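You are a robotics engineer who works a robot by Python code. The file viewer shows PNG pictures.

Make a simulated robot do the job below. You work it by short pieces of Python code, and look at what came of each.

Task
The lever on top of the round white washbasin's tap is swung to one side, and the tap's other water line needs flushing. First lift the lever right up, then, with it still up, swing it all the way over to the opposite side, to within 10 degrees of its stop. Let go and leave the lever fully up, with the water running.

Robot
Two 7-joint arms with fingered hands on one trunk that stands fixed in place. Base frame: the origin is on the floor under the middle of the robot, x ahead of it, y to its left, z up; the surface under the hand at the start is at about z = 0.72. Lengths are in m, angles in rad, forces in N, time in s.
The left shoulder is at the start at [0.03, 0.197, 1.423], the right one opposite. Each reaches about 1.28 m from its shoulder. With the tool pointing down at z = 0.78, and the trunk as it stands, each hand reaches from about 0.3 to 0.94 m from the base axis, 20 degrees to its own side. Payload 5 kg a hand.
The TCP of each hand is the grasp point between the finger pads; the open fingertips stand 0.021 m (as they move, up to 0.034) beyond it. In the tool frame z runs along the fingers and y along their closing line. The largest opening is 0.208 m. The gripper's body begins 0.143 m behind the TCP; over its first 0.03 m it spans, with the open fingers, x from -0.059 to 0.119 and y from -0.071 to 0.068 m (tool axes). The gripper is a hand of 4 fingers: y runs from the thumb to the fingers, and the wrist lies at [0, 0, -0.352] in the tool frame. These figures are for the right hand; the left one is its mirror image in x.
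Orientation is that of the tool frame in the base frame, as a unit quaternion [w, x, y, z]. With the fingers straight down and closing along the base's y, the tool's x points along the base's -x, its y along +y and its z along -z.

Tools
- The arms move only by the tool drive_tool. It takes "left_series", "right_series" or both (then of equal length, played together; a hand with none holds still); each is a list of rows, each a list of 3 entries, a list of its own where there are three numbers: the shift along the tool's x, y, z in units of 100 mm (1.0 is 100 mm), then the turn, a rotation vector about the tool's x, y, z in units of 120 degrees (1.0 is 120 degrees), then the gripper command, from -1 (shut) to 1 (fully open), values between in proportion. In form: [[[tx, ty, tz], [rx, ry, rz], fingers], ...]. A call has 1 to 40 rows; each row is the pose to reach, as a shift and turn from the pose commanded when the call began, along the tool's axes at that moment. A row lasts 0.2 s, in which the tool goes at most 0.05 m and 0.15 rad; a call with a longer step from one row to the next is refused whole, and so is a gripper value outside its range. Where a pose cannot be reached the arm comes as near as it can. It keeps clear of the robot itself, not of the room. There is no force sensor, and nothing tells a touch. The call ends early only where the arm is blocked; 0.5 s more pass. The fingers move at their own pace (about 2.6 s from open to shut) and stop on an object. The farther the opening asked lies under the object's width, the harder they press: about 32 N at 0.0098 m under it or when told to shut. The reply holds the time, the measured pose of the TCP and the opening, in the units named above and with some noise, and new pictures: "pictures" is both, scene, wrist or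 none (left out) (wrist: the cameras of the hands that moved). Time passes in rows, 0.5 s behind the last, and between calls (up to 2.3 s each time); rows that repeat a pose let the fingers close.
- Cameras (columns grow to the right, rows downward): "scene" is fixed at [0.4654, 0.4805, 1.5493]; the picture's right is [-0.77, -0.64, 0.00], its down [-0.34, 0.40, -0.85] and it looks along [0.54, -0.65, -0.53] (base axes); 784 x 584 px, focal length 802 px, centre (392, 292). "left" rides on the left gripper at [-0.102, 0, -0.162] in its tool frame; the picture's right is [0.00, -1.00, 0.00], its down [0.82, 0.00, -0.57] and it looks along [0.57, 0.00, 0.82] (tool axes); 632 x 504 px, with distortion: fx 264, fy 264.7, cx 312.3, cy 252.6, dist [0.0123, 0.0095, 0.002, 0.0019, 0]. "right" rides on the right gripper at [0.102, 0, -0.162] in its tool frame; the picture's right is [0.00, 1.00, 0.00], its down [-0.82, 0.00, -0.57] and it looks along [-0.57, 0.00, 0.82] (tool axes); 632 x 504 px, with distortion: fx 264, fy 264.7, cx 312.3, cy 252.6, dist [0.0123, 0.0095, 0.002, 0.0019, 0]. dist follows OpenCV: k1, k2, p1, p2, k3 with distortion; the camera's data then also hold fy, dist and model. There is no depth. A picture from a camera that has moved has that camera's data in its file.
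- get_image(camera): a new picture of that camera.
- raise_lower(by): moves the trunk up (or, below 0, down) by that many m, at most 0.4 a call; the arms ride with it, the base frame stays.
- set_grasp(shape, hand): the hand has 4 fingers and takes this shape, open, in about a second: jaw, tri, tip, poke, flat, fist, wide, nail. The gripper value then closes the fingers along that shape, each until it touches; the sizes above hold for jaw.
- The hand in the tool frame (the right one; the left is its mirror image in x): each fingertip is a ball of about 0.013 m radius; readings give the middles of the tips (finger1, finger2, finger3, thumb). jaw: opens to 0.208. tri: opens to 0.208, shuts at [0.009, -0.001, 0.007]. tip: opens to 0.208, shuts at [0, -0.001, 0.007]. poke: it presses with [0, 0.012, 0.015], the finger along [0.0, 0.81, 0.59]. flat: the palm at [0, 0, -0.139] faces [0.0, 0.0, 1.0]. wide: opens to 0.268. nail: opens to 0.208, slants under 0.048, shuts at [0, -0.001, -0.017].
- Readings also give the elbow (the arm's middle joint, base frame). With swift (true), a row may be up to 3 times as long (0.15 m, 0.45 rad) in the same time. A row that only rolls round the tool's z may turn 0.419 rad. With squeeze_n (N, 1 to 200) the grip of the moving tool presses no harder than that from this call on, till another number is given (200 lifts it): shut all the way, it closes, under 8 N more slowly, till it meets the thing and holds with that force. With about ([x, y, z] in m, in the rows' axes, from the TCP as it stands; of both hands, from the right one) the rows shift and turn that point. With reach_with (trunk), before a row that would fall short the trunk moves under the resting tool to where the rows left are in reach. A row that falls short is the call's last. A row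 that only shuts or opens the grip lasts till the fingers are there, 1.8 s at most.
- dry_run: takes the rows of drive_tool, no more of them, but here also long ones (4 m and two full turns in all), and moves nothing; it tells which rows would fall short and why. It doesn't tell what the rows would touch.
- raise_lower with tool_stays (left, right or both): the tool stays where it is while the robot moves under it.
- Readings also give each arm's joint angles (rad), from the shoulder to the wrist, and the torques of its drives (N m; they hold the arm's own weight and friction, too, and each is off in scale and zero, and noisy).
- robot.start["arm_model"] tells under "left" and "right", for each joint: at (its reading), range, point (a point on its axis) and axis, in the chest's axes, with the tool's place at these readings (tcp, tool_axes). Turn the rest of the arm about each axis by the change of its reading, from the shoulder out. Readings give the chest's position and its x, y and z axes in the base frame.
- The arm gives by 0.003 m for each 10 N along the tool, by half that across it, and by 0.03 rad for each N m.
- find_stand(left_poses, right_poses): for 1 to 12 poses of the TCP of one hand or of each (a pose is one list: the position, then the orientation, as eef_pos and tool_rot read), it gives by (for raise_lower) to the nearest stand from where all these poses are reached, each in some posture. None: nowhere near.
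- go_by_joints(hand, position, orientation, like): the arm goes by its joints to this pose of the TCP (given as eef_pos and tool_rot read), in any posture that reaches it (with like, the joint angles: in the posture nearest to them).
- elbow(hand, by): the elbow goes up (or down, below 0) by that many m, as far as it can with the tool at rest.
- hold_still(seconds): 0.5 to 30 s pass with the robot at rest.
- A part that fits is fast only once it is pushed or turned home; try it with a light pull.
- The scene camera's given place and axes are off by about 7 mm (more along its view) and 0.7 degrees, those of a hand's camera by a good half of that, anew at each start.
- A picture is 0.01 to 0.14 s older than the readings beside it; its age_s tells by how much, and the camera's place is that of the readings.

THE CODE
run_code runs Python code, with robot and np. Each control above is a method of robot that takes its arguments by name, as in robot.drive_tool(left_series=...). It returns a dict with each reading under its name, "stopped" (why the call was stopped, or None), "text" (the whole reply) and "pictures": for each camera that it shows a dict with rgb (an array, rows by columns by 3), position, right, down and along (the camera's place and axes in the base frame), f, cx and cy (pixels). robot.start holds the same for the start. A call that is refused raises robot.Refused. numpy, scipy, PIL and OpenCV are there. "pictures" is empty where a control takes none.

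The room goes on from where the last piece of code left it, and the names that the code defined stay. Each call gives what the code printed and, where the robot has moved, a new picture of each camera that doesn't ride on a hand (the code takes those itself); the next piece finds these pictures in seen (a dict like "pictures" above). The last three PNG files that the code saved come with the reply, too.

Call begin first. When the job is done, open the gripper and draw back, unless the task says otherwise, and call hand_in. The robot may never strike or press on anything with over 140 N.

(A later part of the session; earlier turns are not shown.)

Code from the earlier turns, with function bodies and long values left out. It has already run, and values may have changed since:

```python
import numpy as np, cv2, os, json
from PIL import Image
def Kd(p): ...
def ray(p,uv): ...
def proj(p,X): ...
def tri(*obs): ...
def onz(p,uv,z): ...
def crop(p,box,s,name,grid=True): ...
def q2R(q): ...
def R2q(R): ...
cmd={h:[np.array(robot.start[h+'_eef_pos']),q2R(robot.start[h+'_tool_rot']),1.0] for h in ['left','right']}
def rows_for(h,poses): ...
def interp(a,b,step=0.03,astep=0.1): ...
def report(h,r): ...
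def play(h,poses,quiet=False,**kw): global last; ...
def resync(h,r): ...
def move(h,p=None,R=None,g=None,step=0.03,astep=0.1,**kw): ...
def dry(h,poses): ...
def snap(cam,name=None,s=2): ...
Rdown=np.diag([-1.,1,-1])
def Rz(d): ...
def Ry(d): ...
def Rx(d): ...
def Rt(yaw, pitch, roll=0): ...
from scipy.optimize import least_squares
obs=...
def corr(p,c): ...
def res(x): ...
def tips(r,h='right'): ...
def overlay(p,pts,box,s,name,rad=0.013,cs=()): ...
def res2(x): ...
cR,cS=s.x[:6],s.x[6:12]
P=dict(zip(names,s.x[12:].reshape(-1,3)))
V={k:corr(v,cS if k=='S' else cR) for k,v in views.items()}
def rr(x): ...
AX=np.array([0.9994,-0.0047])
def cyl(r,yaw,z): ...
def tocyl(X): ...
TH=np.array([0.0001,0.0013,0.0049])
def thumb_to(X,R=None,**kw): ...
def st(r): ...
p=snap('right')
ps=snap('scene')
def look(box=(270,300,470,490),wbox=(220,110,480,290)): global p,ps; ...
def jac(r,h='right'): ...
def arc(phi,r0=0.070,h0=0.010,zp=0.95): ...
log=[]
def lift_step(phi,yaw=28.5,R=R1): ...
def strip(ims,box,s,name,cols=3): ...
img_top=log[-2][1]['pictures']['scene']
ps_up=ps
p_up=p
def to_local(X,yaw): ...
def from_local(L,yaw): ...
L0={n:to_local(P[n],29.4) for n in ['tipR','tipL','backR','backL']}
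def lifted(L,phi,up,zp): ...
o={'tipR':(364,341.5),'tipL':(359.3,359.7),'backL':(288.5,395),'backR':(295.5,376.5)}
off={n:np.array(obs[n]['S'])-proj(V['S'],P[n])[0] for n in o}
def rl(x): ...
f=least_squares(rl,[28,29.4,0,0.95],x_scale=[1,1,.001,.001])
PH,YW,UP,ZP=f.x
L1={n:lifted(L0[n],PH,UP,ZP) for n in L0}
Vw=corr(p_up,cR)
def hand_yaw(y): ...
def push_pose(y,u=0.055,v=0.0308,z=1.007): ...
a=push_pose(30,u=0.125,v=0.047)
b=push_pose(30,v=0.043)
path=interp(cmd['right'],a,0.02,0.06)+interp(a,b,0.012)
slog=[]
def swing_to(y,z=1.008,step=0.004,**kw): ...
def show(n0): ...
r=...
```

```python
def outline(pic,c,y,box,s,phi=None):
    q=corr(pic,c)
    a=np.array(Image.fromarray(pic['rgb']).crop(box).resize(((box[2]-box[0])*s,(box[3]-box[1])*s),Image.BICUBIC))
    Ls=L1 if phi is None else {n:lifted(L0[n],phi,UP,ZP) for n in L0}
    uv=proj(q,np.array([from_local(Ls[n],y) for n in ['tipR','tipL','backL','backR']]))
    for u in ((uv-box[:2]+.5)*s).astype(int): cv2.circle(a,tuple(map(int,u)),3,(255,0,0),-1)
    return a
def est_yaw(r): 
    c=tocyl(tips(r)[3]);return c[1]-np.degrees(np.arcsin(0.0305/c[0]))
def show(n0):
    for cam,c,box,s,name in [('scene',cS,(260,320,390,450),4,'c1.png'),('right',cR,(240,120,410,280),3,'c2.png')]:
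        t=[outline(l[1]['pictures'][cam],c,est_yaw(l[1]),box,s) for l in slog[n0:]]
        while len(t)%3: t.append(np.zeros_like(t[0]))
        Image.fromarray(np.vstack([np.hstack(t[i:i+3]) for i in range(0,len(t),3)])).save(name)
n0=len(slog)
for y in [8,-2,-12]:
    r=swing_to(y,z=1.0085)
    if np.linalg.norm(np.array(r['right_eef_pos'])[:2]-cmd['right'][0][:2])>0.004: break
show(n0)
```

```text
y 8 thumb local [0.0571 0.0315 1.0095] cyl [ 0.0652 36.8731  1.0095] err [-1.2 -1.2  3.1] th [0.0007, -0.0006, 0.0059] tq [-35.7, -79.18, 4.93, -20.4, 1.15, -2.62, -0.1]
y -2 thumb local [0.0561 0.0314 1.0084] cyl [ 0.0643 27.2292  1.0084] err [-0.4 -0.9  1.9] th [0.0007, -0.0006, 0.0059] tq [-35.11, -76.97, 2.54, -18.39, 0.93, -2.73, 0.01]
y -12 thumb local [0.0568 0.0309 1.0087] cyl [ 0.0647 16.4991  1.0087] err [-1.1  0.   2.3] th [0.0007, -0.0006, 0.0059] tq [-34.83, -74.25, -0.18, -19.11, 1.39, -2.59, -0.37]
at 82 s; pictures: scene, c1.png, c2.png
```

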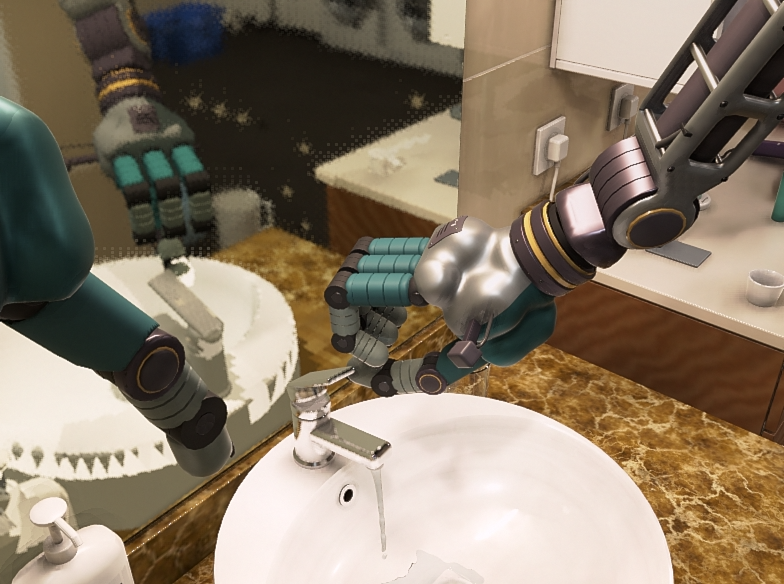

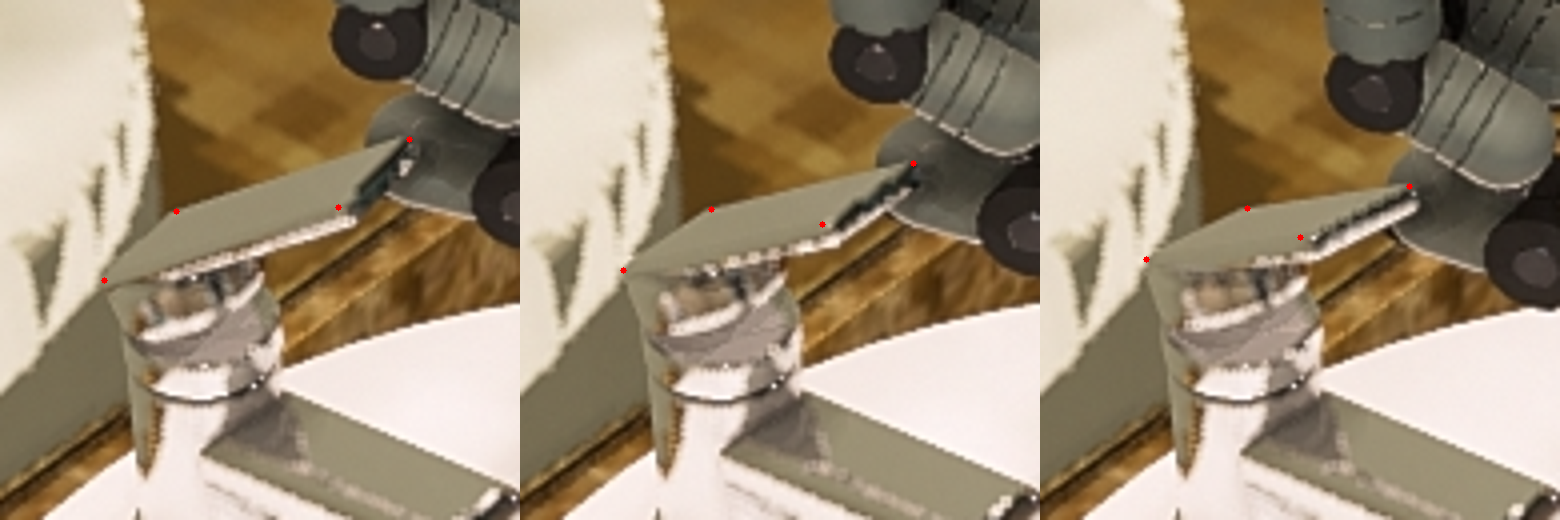

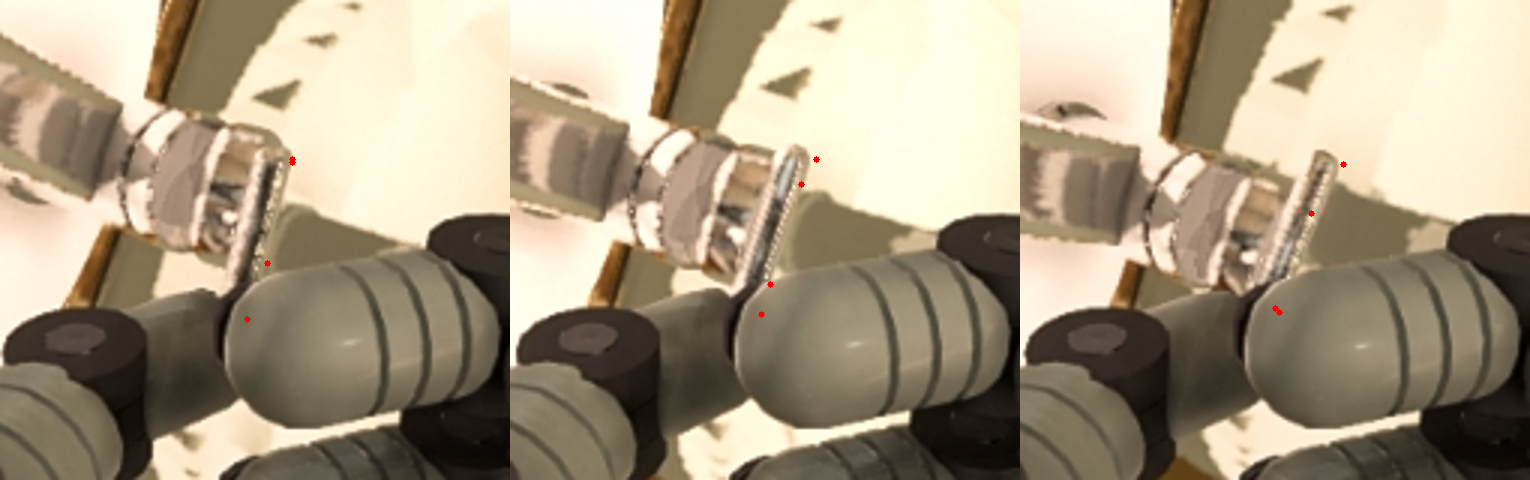

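```python
W=1/np.array([1.5,1.5,1.2,0.8,0.2,0.2])
def dF(r,ref):
    J=jac(r)[:6];d=(np.array(r['right_joint torques'])-np.array(ref['right_joint torques']))[:6]
    return np.linalg.lstsq(J*W[:,None],d*W,rcond=None)[0]
n0=len(slog)
for y in [-20,-26,-30,-34,-38,-42,-46,-50,-54]:
    r=swing_to(y,z=1.0085)
    F=dF(r,slog[-3][1]);a=np.radians(y);pushdir=np.array([-np.sin(a),np.cos(a),0])
    print('    dF',F,'along',F@pushdir,'est yaw',est_yaw(r))
    if F@pushdir>6 or np.linalg.norm(np.array(r['right_eef_pos'])[:2]-cmd['right'][0][:2])>0.0045: break
show(n0)
```

```text
y -20 thumb local [0.0545 0.0306 1.0101] cyl [0.0625 9.2965 1.0101] err [-0.4  0.   2.5] th [-0.0002, 0.0012, 0.0061] tq [-34.52, -74.24, -2.7, -18.62, 1.02, -2.55, -0.13]
    dF [ 2.4993 -1.3229 -1.6944] along -0.38831006194612216 est yaw -19.89827096227164
y -26 thumb local [0.0553 0.0321 1.0096] cyl [0.0639 4.1567 1.0096] err [-0.6 -0.9  3.4] th [0.0, -0.0006, 0.0063] tq [-33.48, -76.46, -2.66, -18.93, 0.97, -2.8, -0.08]
    dF [-4.6259 -1.3811  4.8524] along -3.2692219848108217 est yaw -24.35280364615432
y -30 thumb local [0.055  0.0339 1.0111] cyl [0.0646 1.6922 1.0111] err [-1.4 -2.6  3.2] th [0.0, 0.0008, 0.0052] tq [-32.96, -74.33, -5.42, -18.39, 1.12, -2.75, -0.15]
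    dF [-0.4548 -1.3877  1.7657] along -1.4291803454731666 est yaw -26.486797729277228
y -34 thumb local [0.0546 0.0323 1.0087] cyl [ 0.0634 -3.3709  1.0087] err [-0.2 -0.8  2.3] th [-0.0005, -0.0006, 0.006] tq [-32.72, -75.7, -5.38, -17.66, 1.0, -2.47, -0.15]
    dF [-2.0156 -1.8824  1.2855] along -2.6877296838042746 est yaw -32.104138544948384
y -38 thumb local [0.0544 0.0315 1.0112] cyl [ 0.0628 -7.954   1.0112] err [ 0.2 -0.6  3.3] th [-0.0002, 0.0007, 0.0052] tq [-32.43, -74.68, -5.6, -18.34, 0.87, -2.54, -0.06]
    dF [-0.829  -0.0557 -0.0557] along -0.554268256792605 est yaw -37.00079961995118
y -42 thumb local [0.0561 0.0329 1.0099] cyl [  0.065  -11.6212   1.0099] err [-2.3 -0.6  2.9] th [-0.0001, 0.0002, 0.006] tq [-33.2, -75.69, -6.9, -19.6, 1.08, -2.57, -0.02]
    dF [ 4.1801  0.0309 -2.0777] along 2.8200450337355587 est yaw -39.60850555614946
y -46 thumb local [0.0547 0.0331 1.0094] cyl [  0.0639 -14.8055   1.0094] err [-1.5 -1.7  2.5] th [-0.0001, 0.0002, 0.006] tq [-32.58, -73.47, -8.51, -18.25, 0.95, -2.69, -0.07]
    dF [ 1.2167 -0.8267 -0.0036] along 0.30089407566258447 est yaw -43.31698430895216
y -50 thumb local [0.0526 0.0347 1.0089] cyl [  0.0631 -16.5624   1.0089] err [-1.6 -4.2  2. ] th [-0.0001, 0.0002, 0.006] tq [-36.47, -75.6, -6.2, -20.2, 0.77, -3.46, -0.27]
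    dF [-1.2457  2.6425  1.9348] along 0.7442844624552036 est yaw -45.49070443463495
y -54 thumb local [0.0522 0.0365 1.0082] cyl [  0.0637 -19.0148   1.0082] err [-3.  -5.4  1.3] th [-0.0001, 0.0002, 0.006] tq [-39.39, -79.84, -4.81, -25.82, 0.1, -5.15, -0.13]
    dF [2.8073 7.469  3.3152] along 6.661318806576946 est yaw -47.61245760011418
at 99 s; pictures: scene, c1.png, c2.png
```

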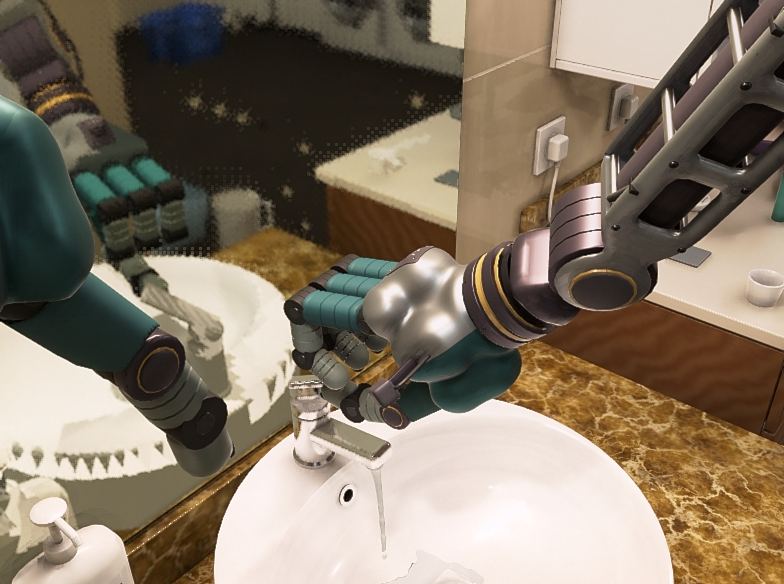

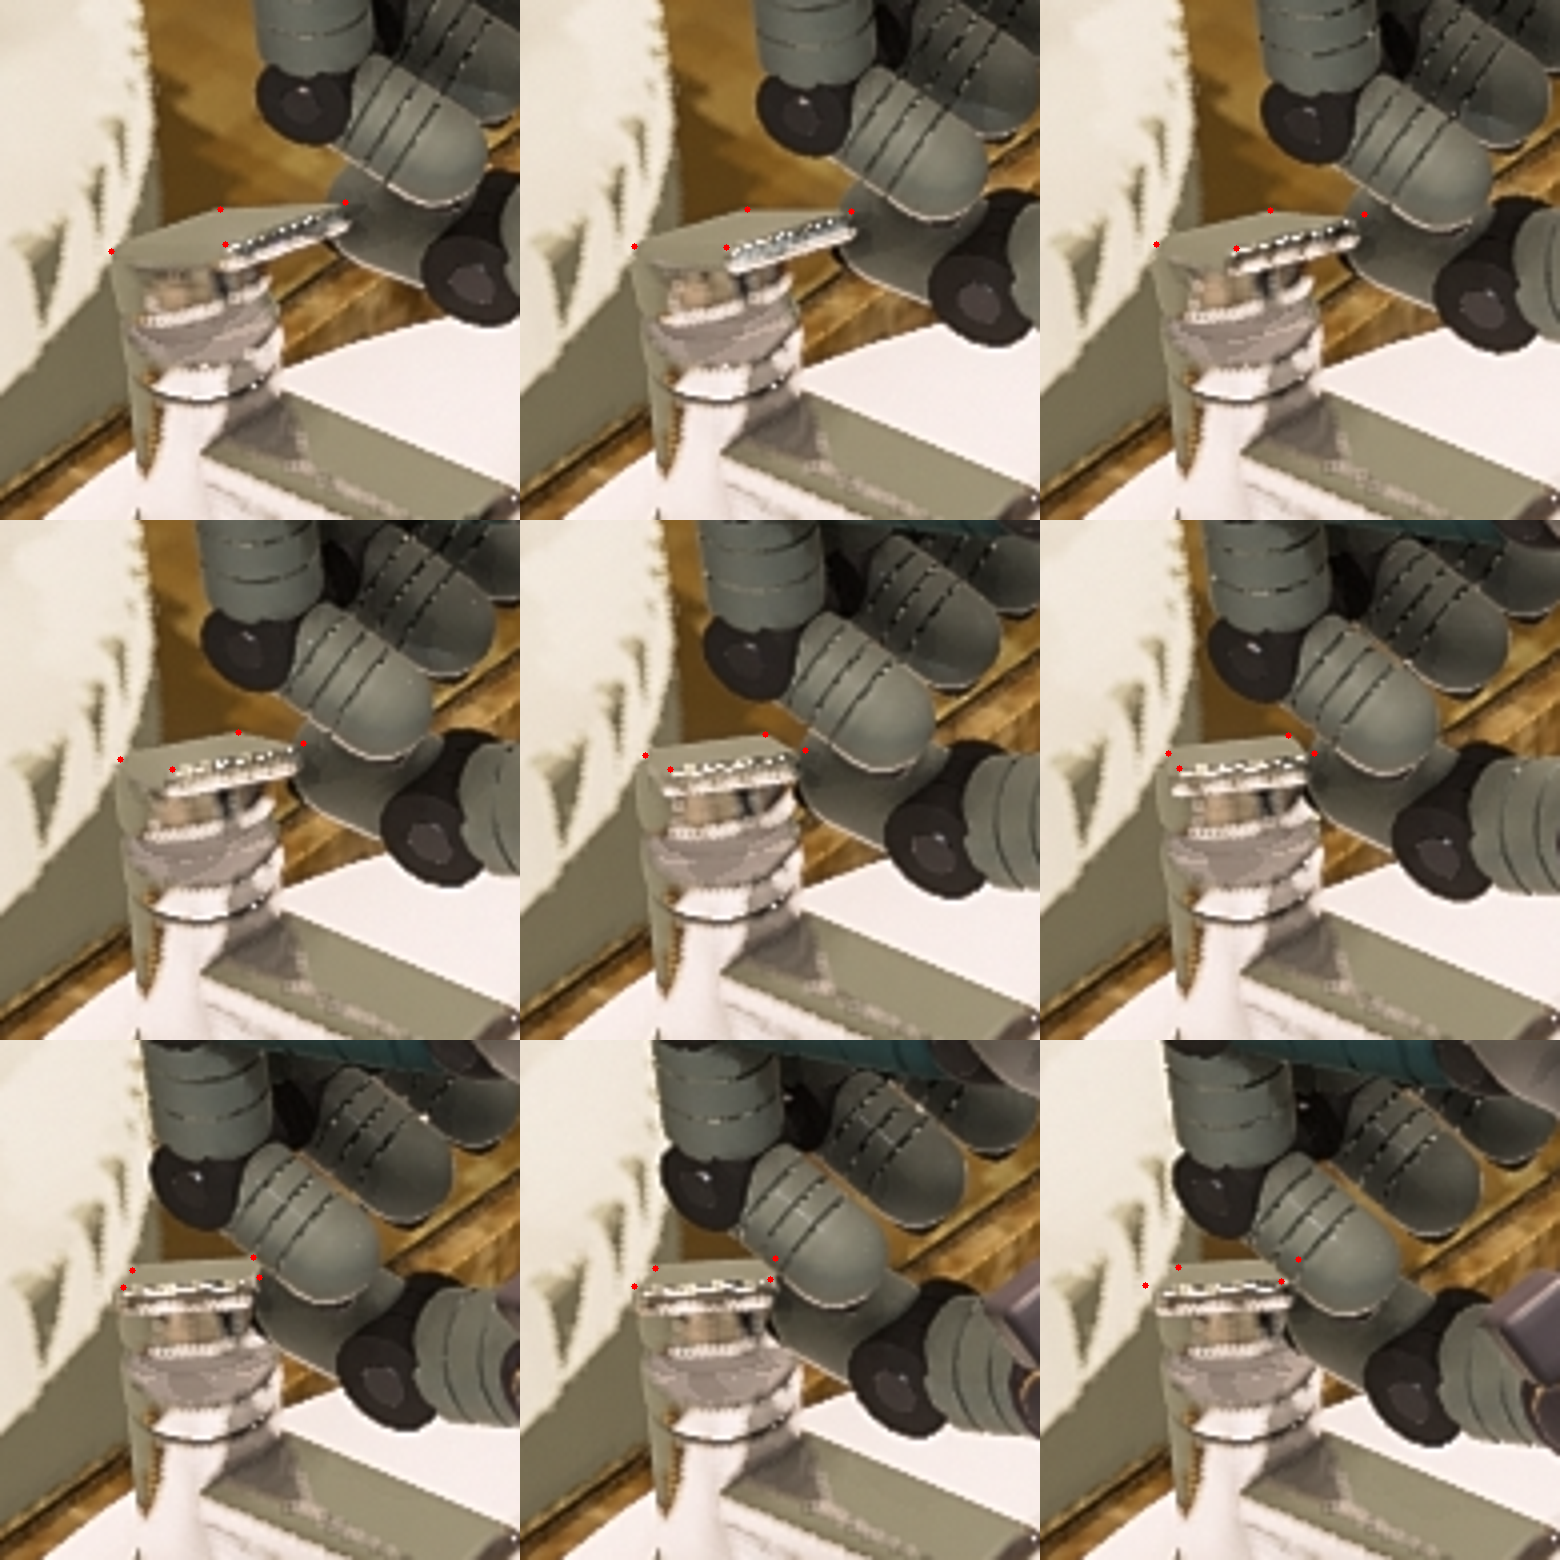

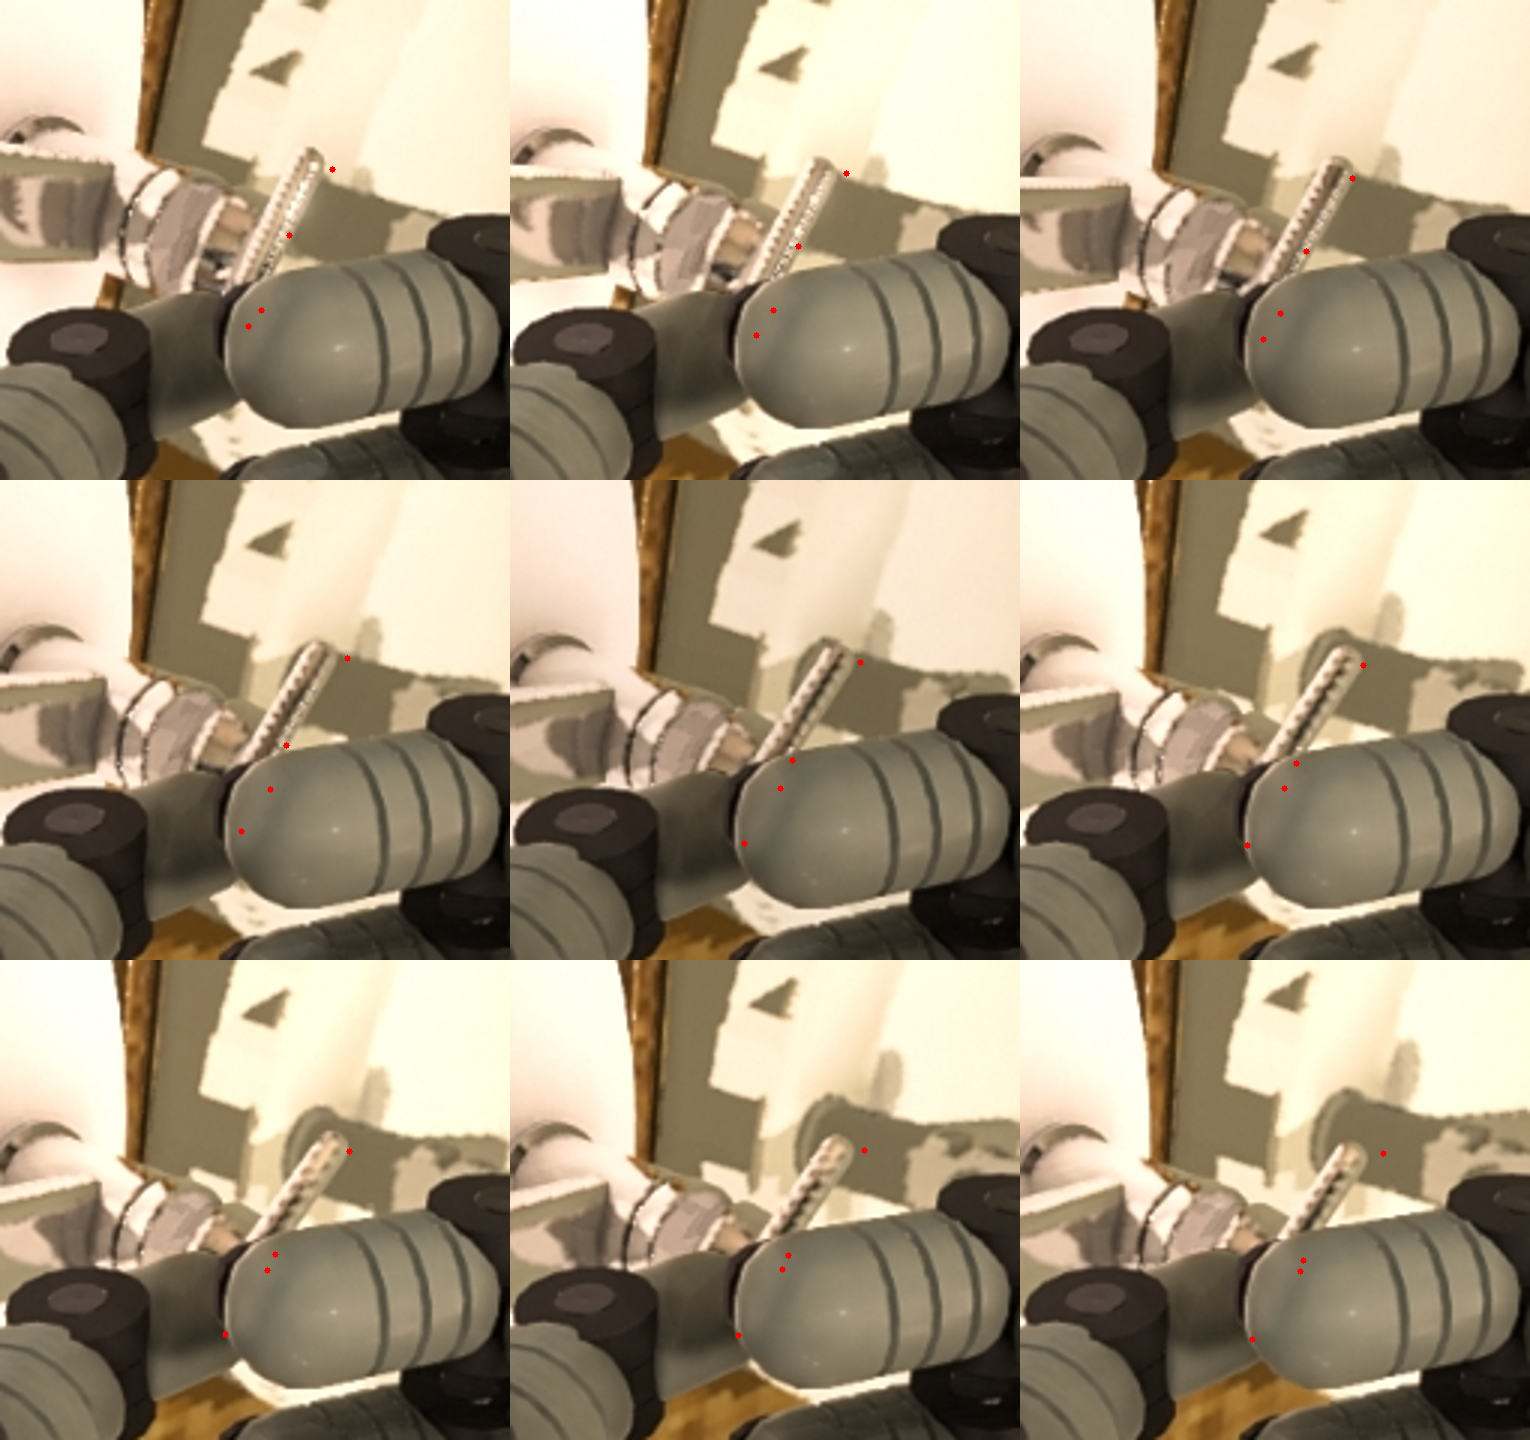

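```python
R2=Rt(hand_yaw(-50),47,90)
r=thumb_to(from_local([0.056,0.048,1.007],-45),R2,step=0.008);st(r)
r=thumb_to(from_local([0.10,0.085,1.007],-45),R2,step=0.015);st(r)
look(box=(260,340,380,440),wbox=(220,60,440,260))
crop(ps,(270,350,360,430),12,'c1.png')
ps_left=ps;p_left=p
for n in L1: print(n,proj(V['S'],from_local(L1[n],-45))[0]+off[n],proj(corr(p,cR),from_local(L1[n],-45))[0])
```

```text
right t 103.1 pos [0.9203 0.0001 1.0111] err mm [-1.2  0.   1.7] rot err deg [ 0.11  0.18 -0.12] open 0.0003 stopped None
  thumb cyl [ 0.0757 -3.9548  1.0079] tool [-0.0002, 0.0001, 0.0048] tq [-31.99, -73.78, -9.85, -18.25, 1.22, -2.39, -0.24]
right t 104.7 pos [0.8621 0.0039 1.0106] err mm [-2.1 -1.1  1.2] rot err deg [ 0.1  -0.01 -0.05] open 0.0003 stopped None
  thumb cyl [ 0.1331 -3.5632  1.0062] tool [-0.0011, -0.0003, 0.0062] tq [-29.88, -69.58, -8.57, -15.39, 1.37, -2.35, -0.33]
tipR [322.5186 379.6533] [385.338  196.6605]
tipL [288.9413 380.5542] [406.4526 164.657 ]
backR [322.9845 374.1195] [356.0075 223.4433]
backL [293.6525 378.1014] [369.7725 200.5323]
at 106 s; pictures: scene, c2.png, c1.png
```

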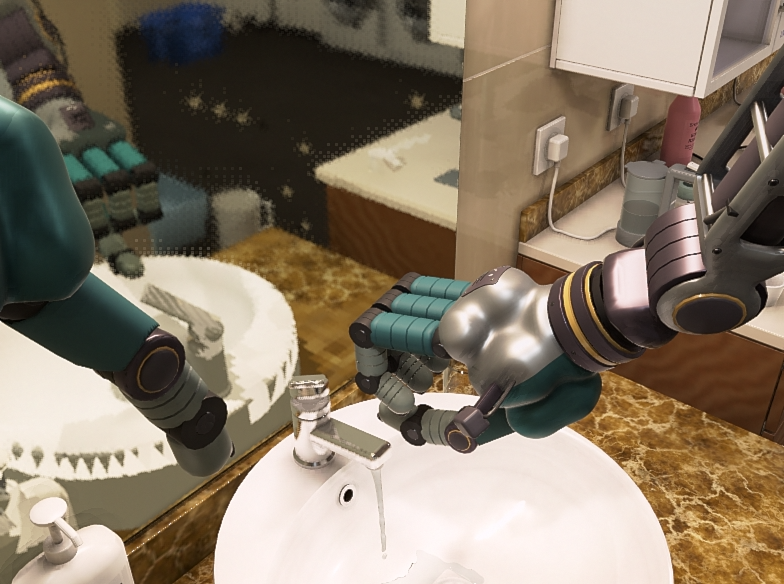

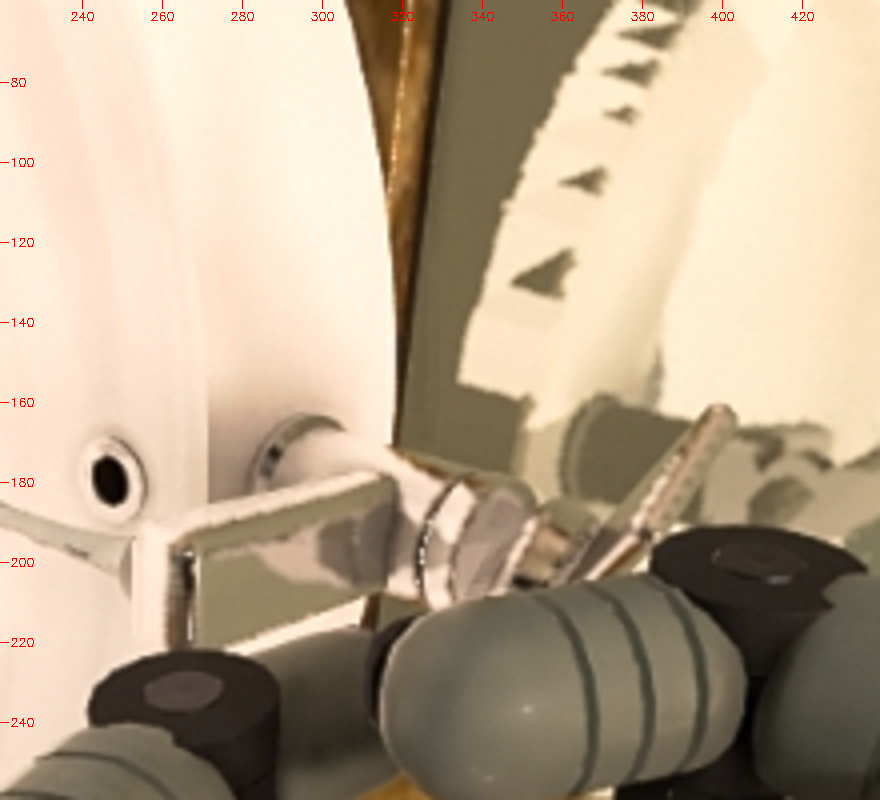

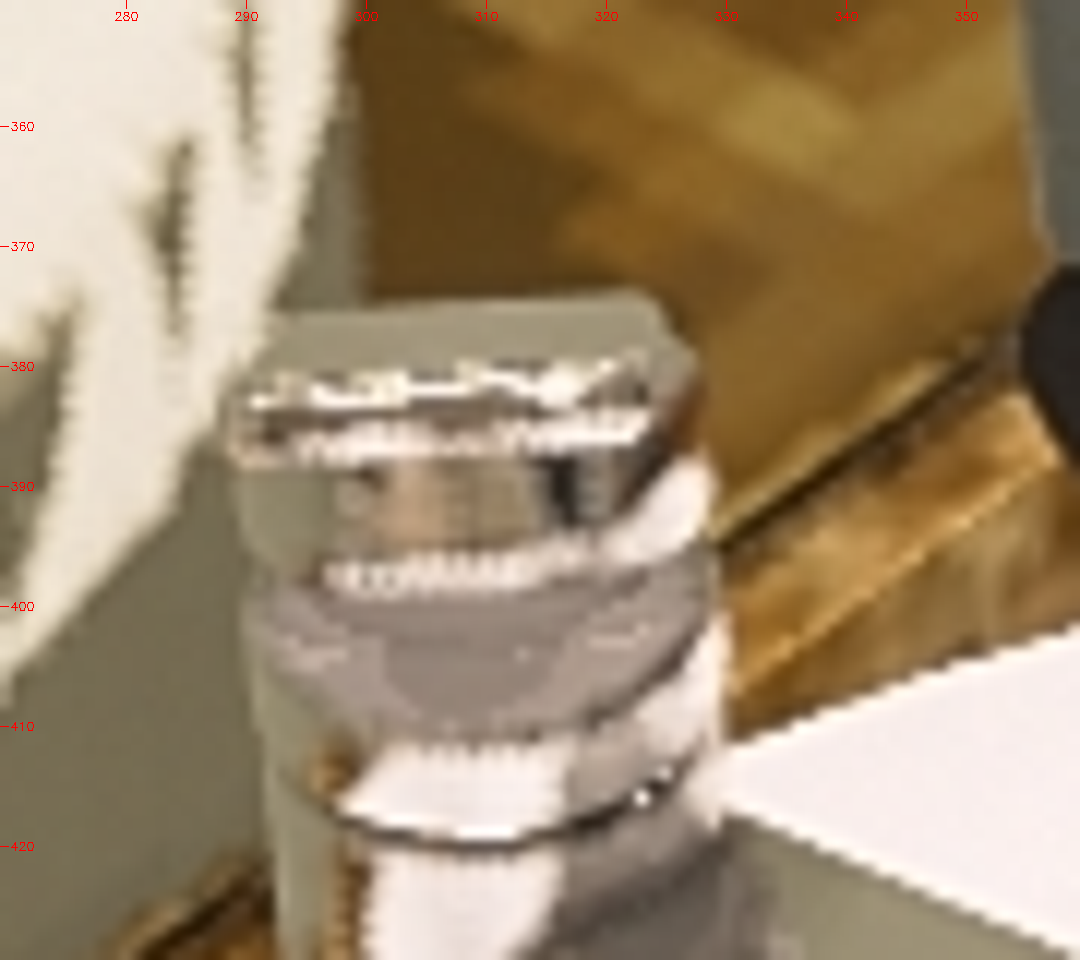

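```python
R3=Rt(-15,47,90)
r=thumb_to(from_local([0.115,0.015,0.988],-45),R3,step=0.02,astep=0.1);st(r)
r=thumb_to(from_local([0.061,0.001,0.985],-45),R3,step=0.012);st(r)
ref=r;n0=len(log)
for phi in [27,30,33,35,37]:
    r=lift_step(phi,yaw=-44.5,R=R3)
    F=dF(r,ref);print('    dF',F)
    if F[2]>7: break
strip([l[1]['pictures']['scene']['rgb'] for l in log[n0:]],(240,320,400,480),3,'c1.png')
```

```text
right t 110.2 pos [0.9022 0.0649 0.9936] err mm [-0.9 -2.2  3.2] rot err deg [ 0.14  0.4  -0.3 ] open 0.0003 stopped None
  thumb cyl [  0.1151 -35.8345   0.9891] tool [-0.0011, -0.0003, 0.0062] tq [-29.32, -75.54, -24.64, -12.51, -0.11, -1.77, -0.04]
right t 112.0 pos [0.9505 0.0377 0.9895] err mm [-0.7 -1.1  2.1] rot err deg [ 0.24  0.21 -0.16] open 0.0003 stopped None
  thumb cyl [  0.0604 -41.7772   0.985 ] tool [-0.0011, -0.0003, 0.0062] tq [-31.86, -75.8, -23.47, -14.66, 0.05, -1.95, -0.08]
phi 27 cmd r,z 0.0578 0.9907 thumb [  0.0585 -43.5428   0.9913] err [-0.7  0.9  2.7] th [-0.0011, -0.0003, 0.0062] tq [-77.76, -23.5, -14.37, -0.25, -1.92, -0.21]
    dF [-0.8099 -0.7865  1.4949]
phi 30 cmd r,z 0.0556 0.9937 thumb [  0.0564 -44.281    0.9936] err [0.2 0.5 1.8] th [-0.0002, -0.0007, 0.0056] tq [-78.96, -23.9, -15.37, -0.2, -2.42, -0.22]
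    dF [ 1.8131 -0.8335  1.0425]
phi 33 cmd r,z 0.0533 0.9965 thumb [  0.0542 -44.5064   0.9917] err [-0.2  0.2 -0.8] th [0.0004, -0.002, 0.0072] tq [-83.49, -30.57, -14.96, -0.32, -2.86, -0.25]
    dF [ 0.7084 -5.6863  8.9636]
at 116 s; pictures: scene, c1.png
```

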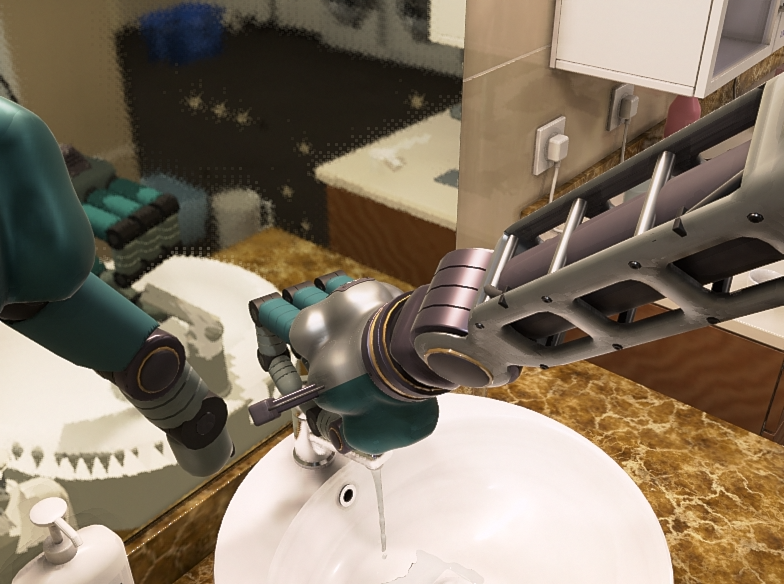

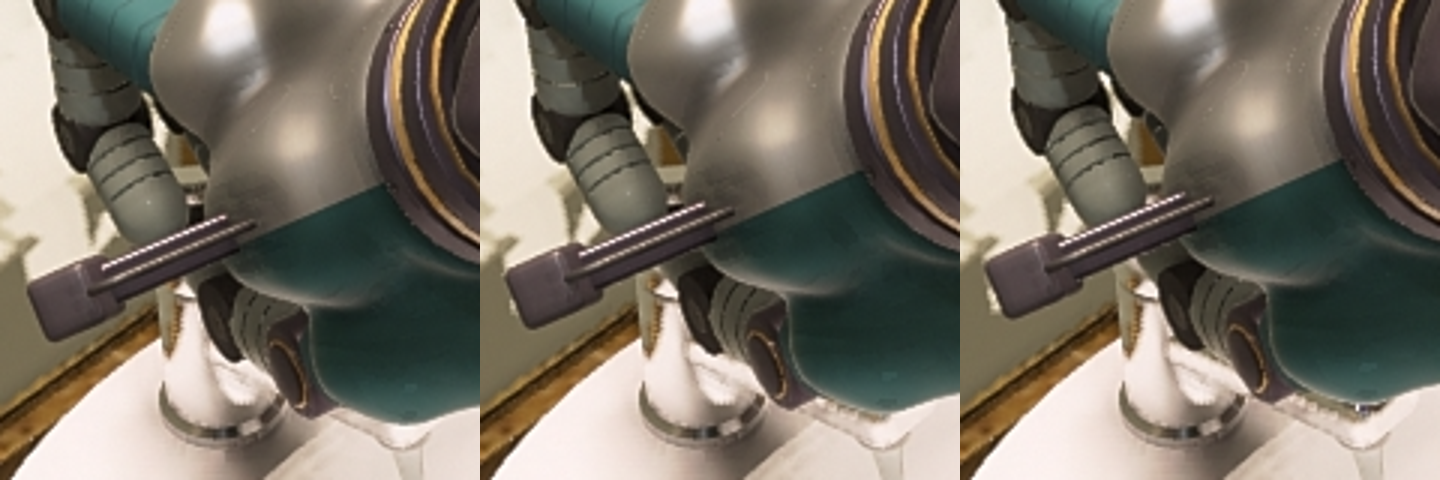

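```python
r=thumb_to(from_local([0.061,0.001,0.986],-45),R3,step=0.005);st(r)
r=thumb_to(from_local([0.13,0.015,0.988],-45),R3,step=0.015);st(r)
r=move('right',[0.80,0.0,1.08],Rt(0,47,90))
r=move('right',[0.76,-0.10,1.16],Rt(0,25,0),astep=0.14)
r=robot.set_grasp(shape='jaw',hand='right')
r=move('right',[0.82,-0.04,1.16],Rdown,g=1.0)
r=robot.hold_still(seconds=1.0);print(r['right_opening'],r['right_shape'])
pE=snap('right');psE=snap('scene')
a=outline(pE,cR,-45,(290,190,400,310),8);Image.fromarray(a).save('c2.png')
strip([ps_left['rgb'],psE['rgb']],(270,355,350,430),9,'c1.png',cols=2)
Image.fromarray(pE['rgb']).resize((1264,1008),Image.BICUBIC).save('r1.png')
```

```text
right t 120.1 pos [0.951  0.0367 0.9916] err mm [-0.2 -2.1  3.2] rot err deg [ 0.15  0.14 -0.19] open 0.0003 stopped None
  thumb cyl [  0.0572 -43.5438   0.9939] tool [-0.0001, 0.0066, 0.0037] tq [-31.48, -77.38, -24.06, -14.6, -0.26, -2.31, -0.04]
right t 122.0 pos [0.8913 0.0761 0.9923] err mm [-1.2 -1.6  1.9] rot err deg [ 0.15  0.14 -0.19] open 0.0003 stopped None
  thumb cyl [  0.1302 -37.2755   0.9893] tool [-0.0007, 0.0011, 0.0056] tq [-27.92, -74.73, -25.73, -12.17, -0.09, -1.68, -0.33]
right t 124.0 pos [ 0.7982 -0.002   1.0816] err mm [-1.8 -2.   1.6] rot err deg [ 0.1   0.15 -0.22] open 0.0003 stopped None
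right t 127.4 pos [ 0.7597 -0.102   1.1624] err mm [-0.3 -2.   2.4] rot err deg [0.2  0.04 0.16] open 0.0003 stopped None
right t 130.3 pos [ 0.8195 -0.0416  1.162 ] err mm [-0.5 -1.6  2. ] rot err deg [-0.11  0.69 -0.23] open 0.2075 stopped None
0.2075 jaw
at 133 s; pictures: scene, c2.png, c1.png, r1.png
```

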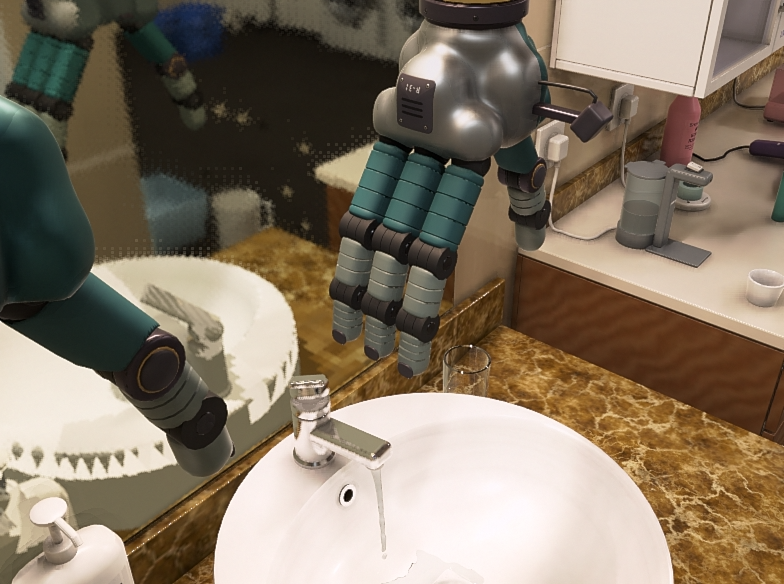

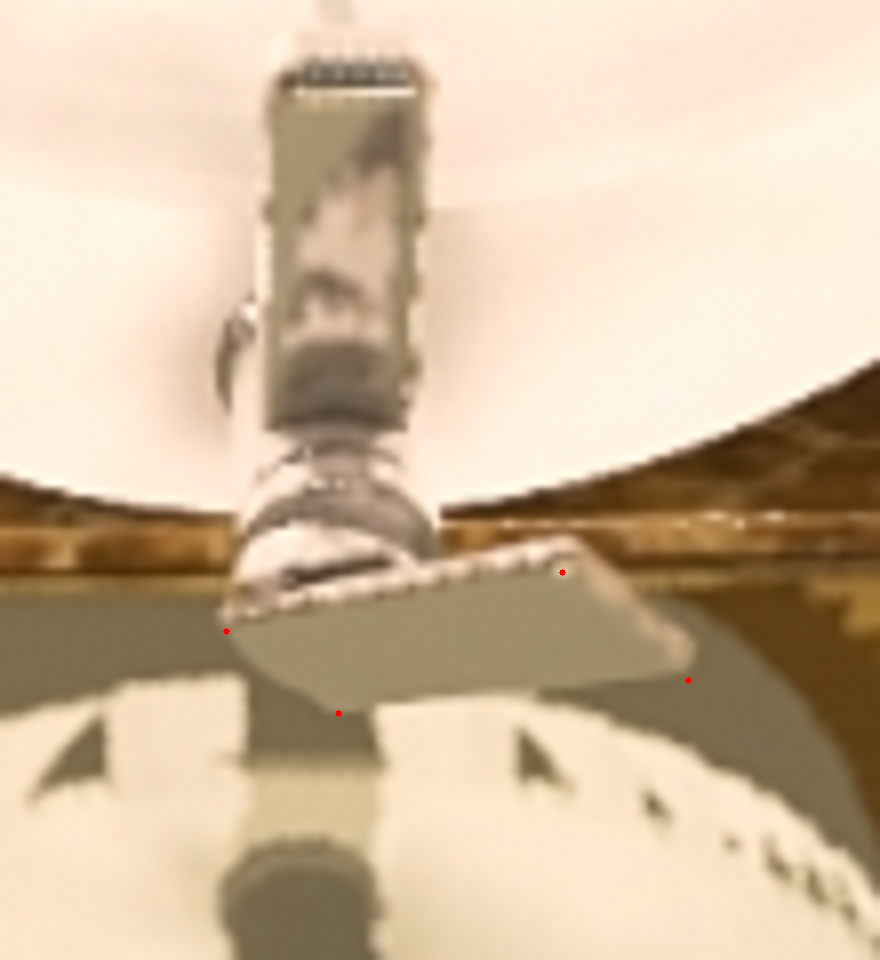

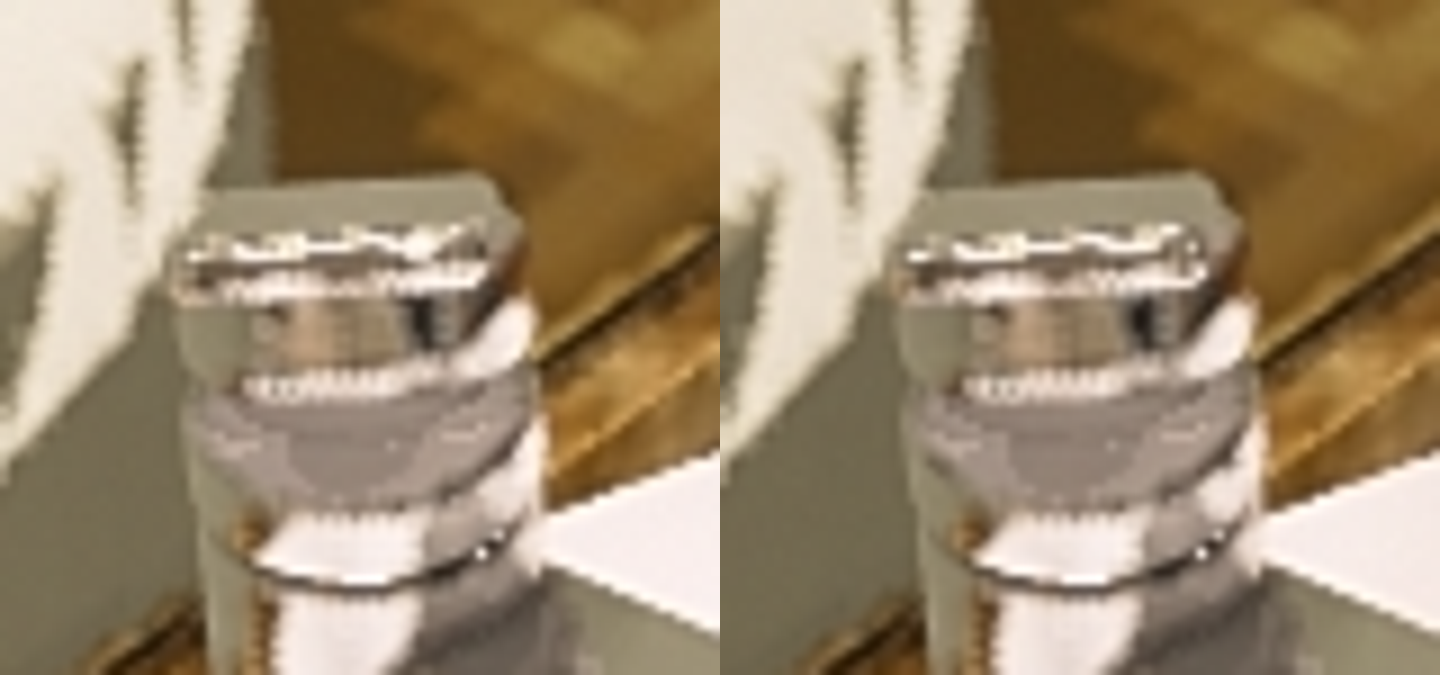

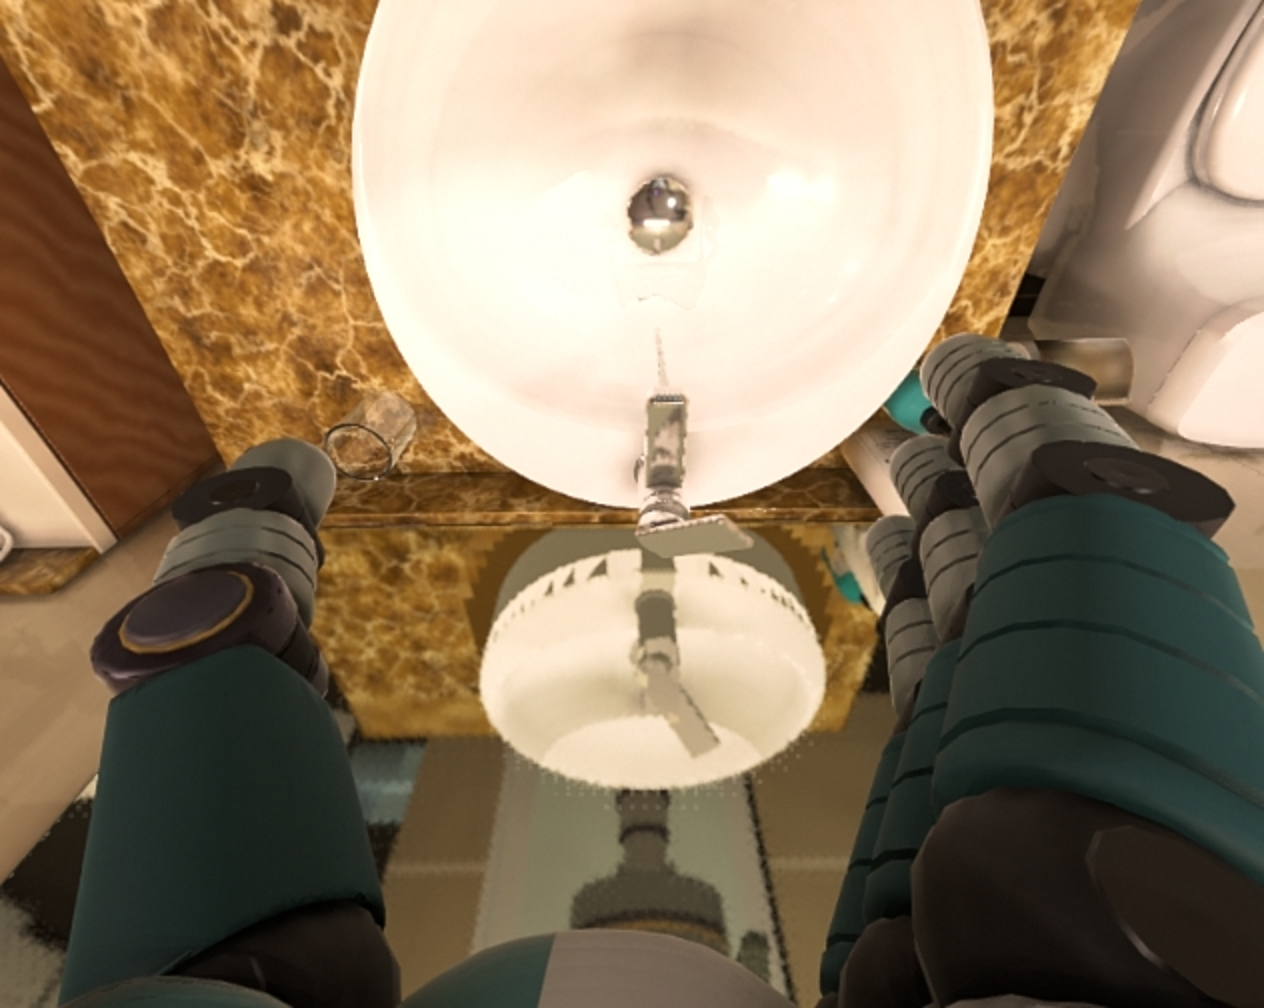

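```python
r=move('right',[0.72,-0.28,1.18],Rdown,g=1.0)
r=robot.hold_still(seconds=2.0)
psF=snap('scene')
strip([psE['rgb'],psF['rgb']],(270,350,420,570),4,'c1.png',cols=2)
```

```text
right t 138.1 pos [ 0.7199 -0.2819  1.1799] err mm [-0.1 -1.9 -0.1] rot err deg [0.   0.11 0.  ] open 0.2075 stopped None
at 141 s; pictures: scene, c1.png
```

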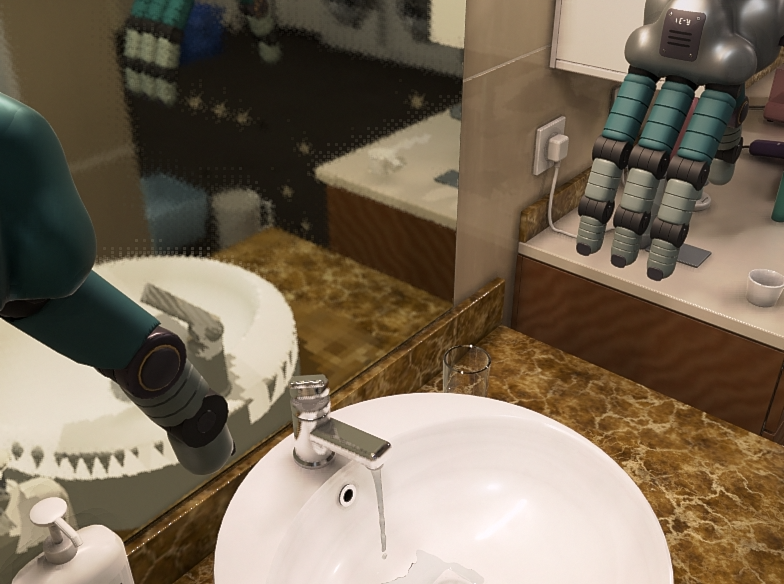

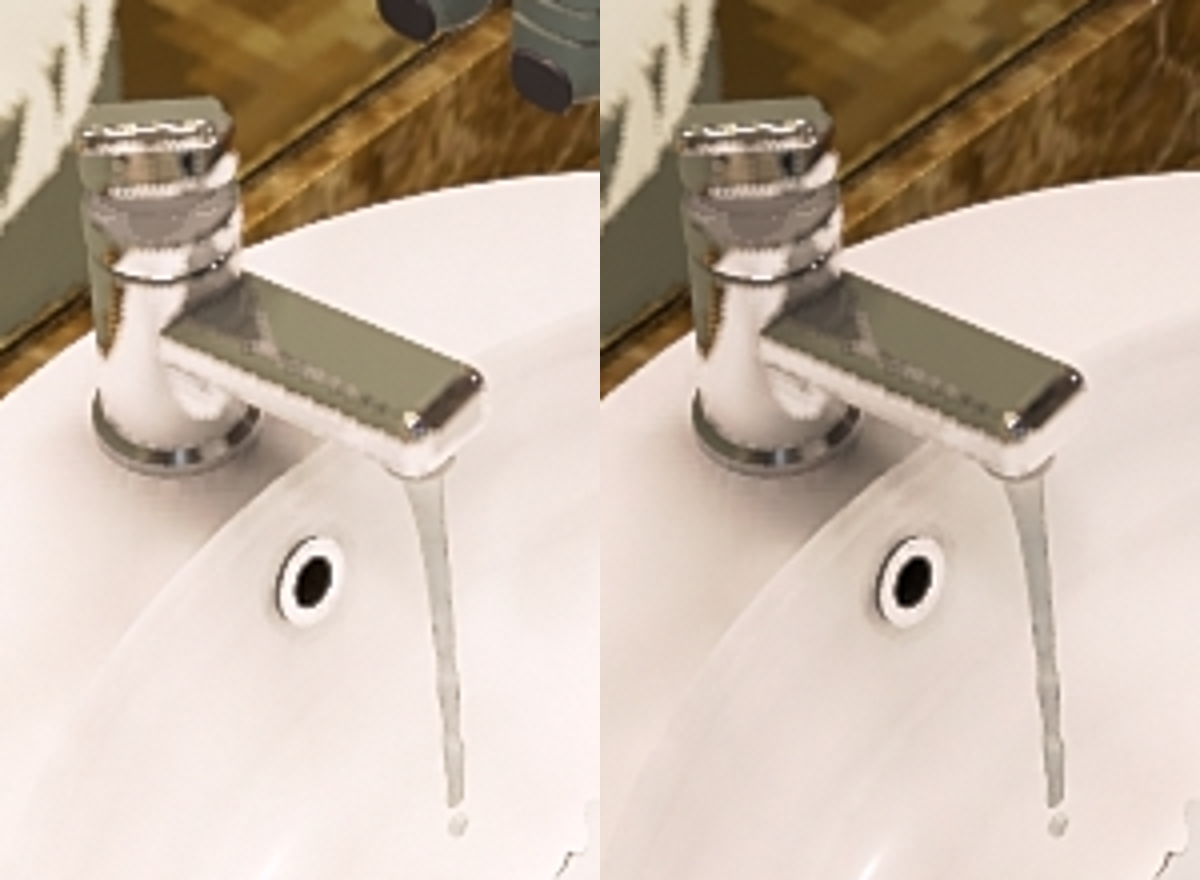

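Request:
hand_in()

```text
Handed in.
```

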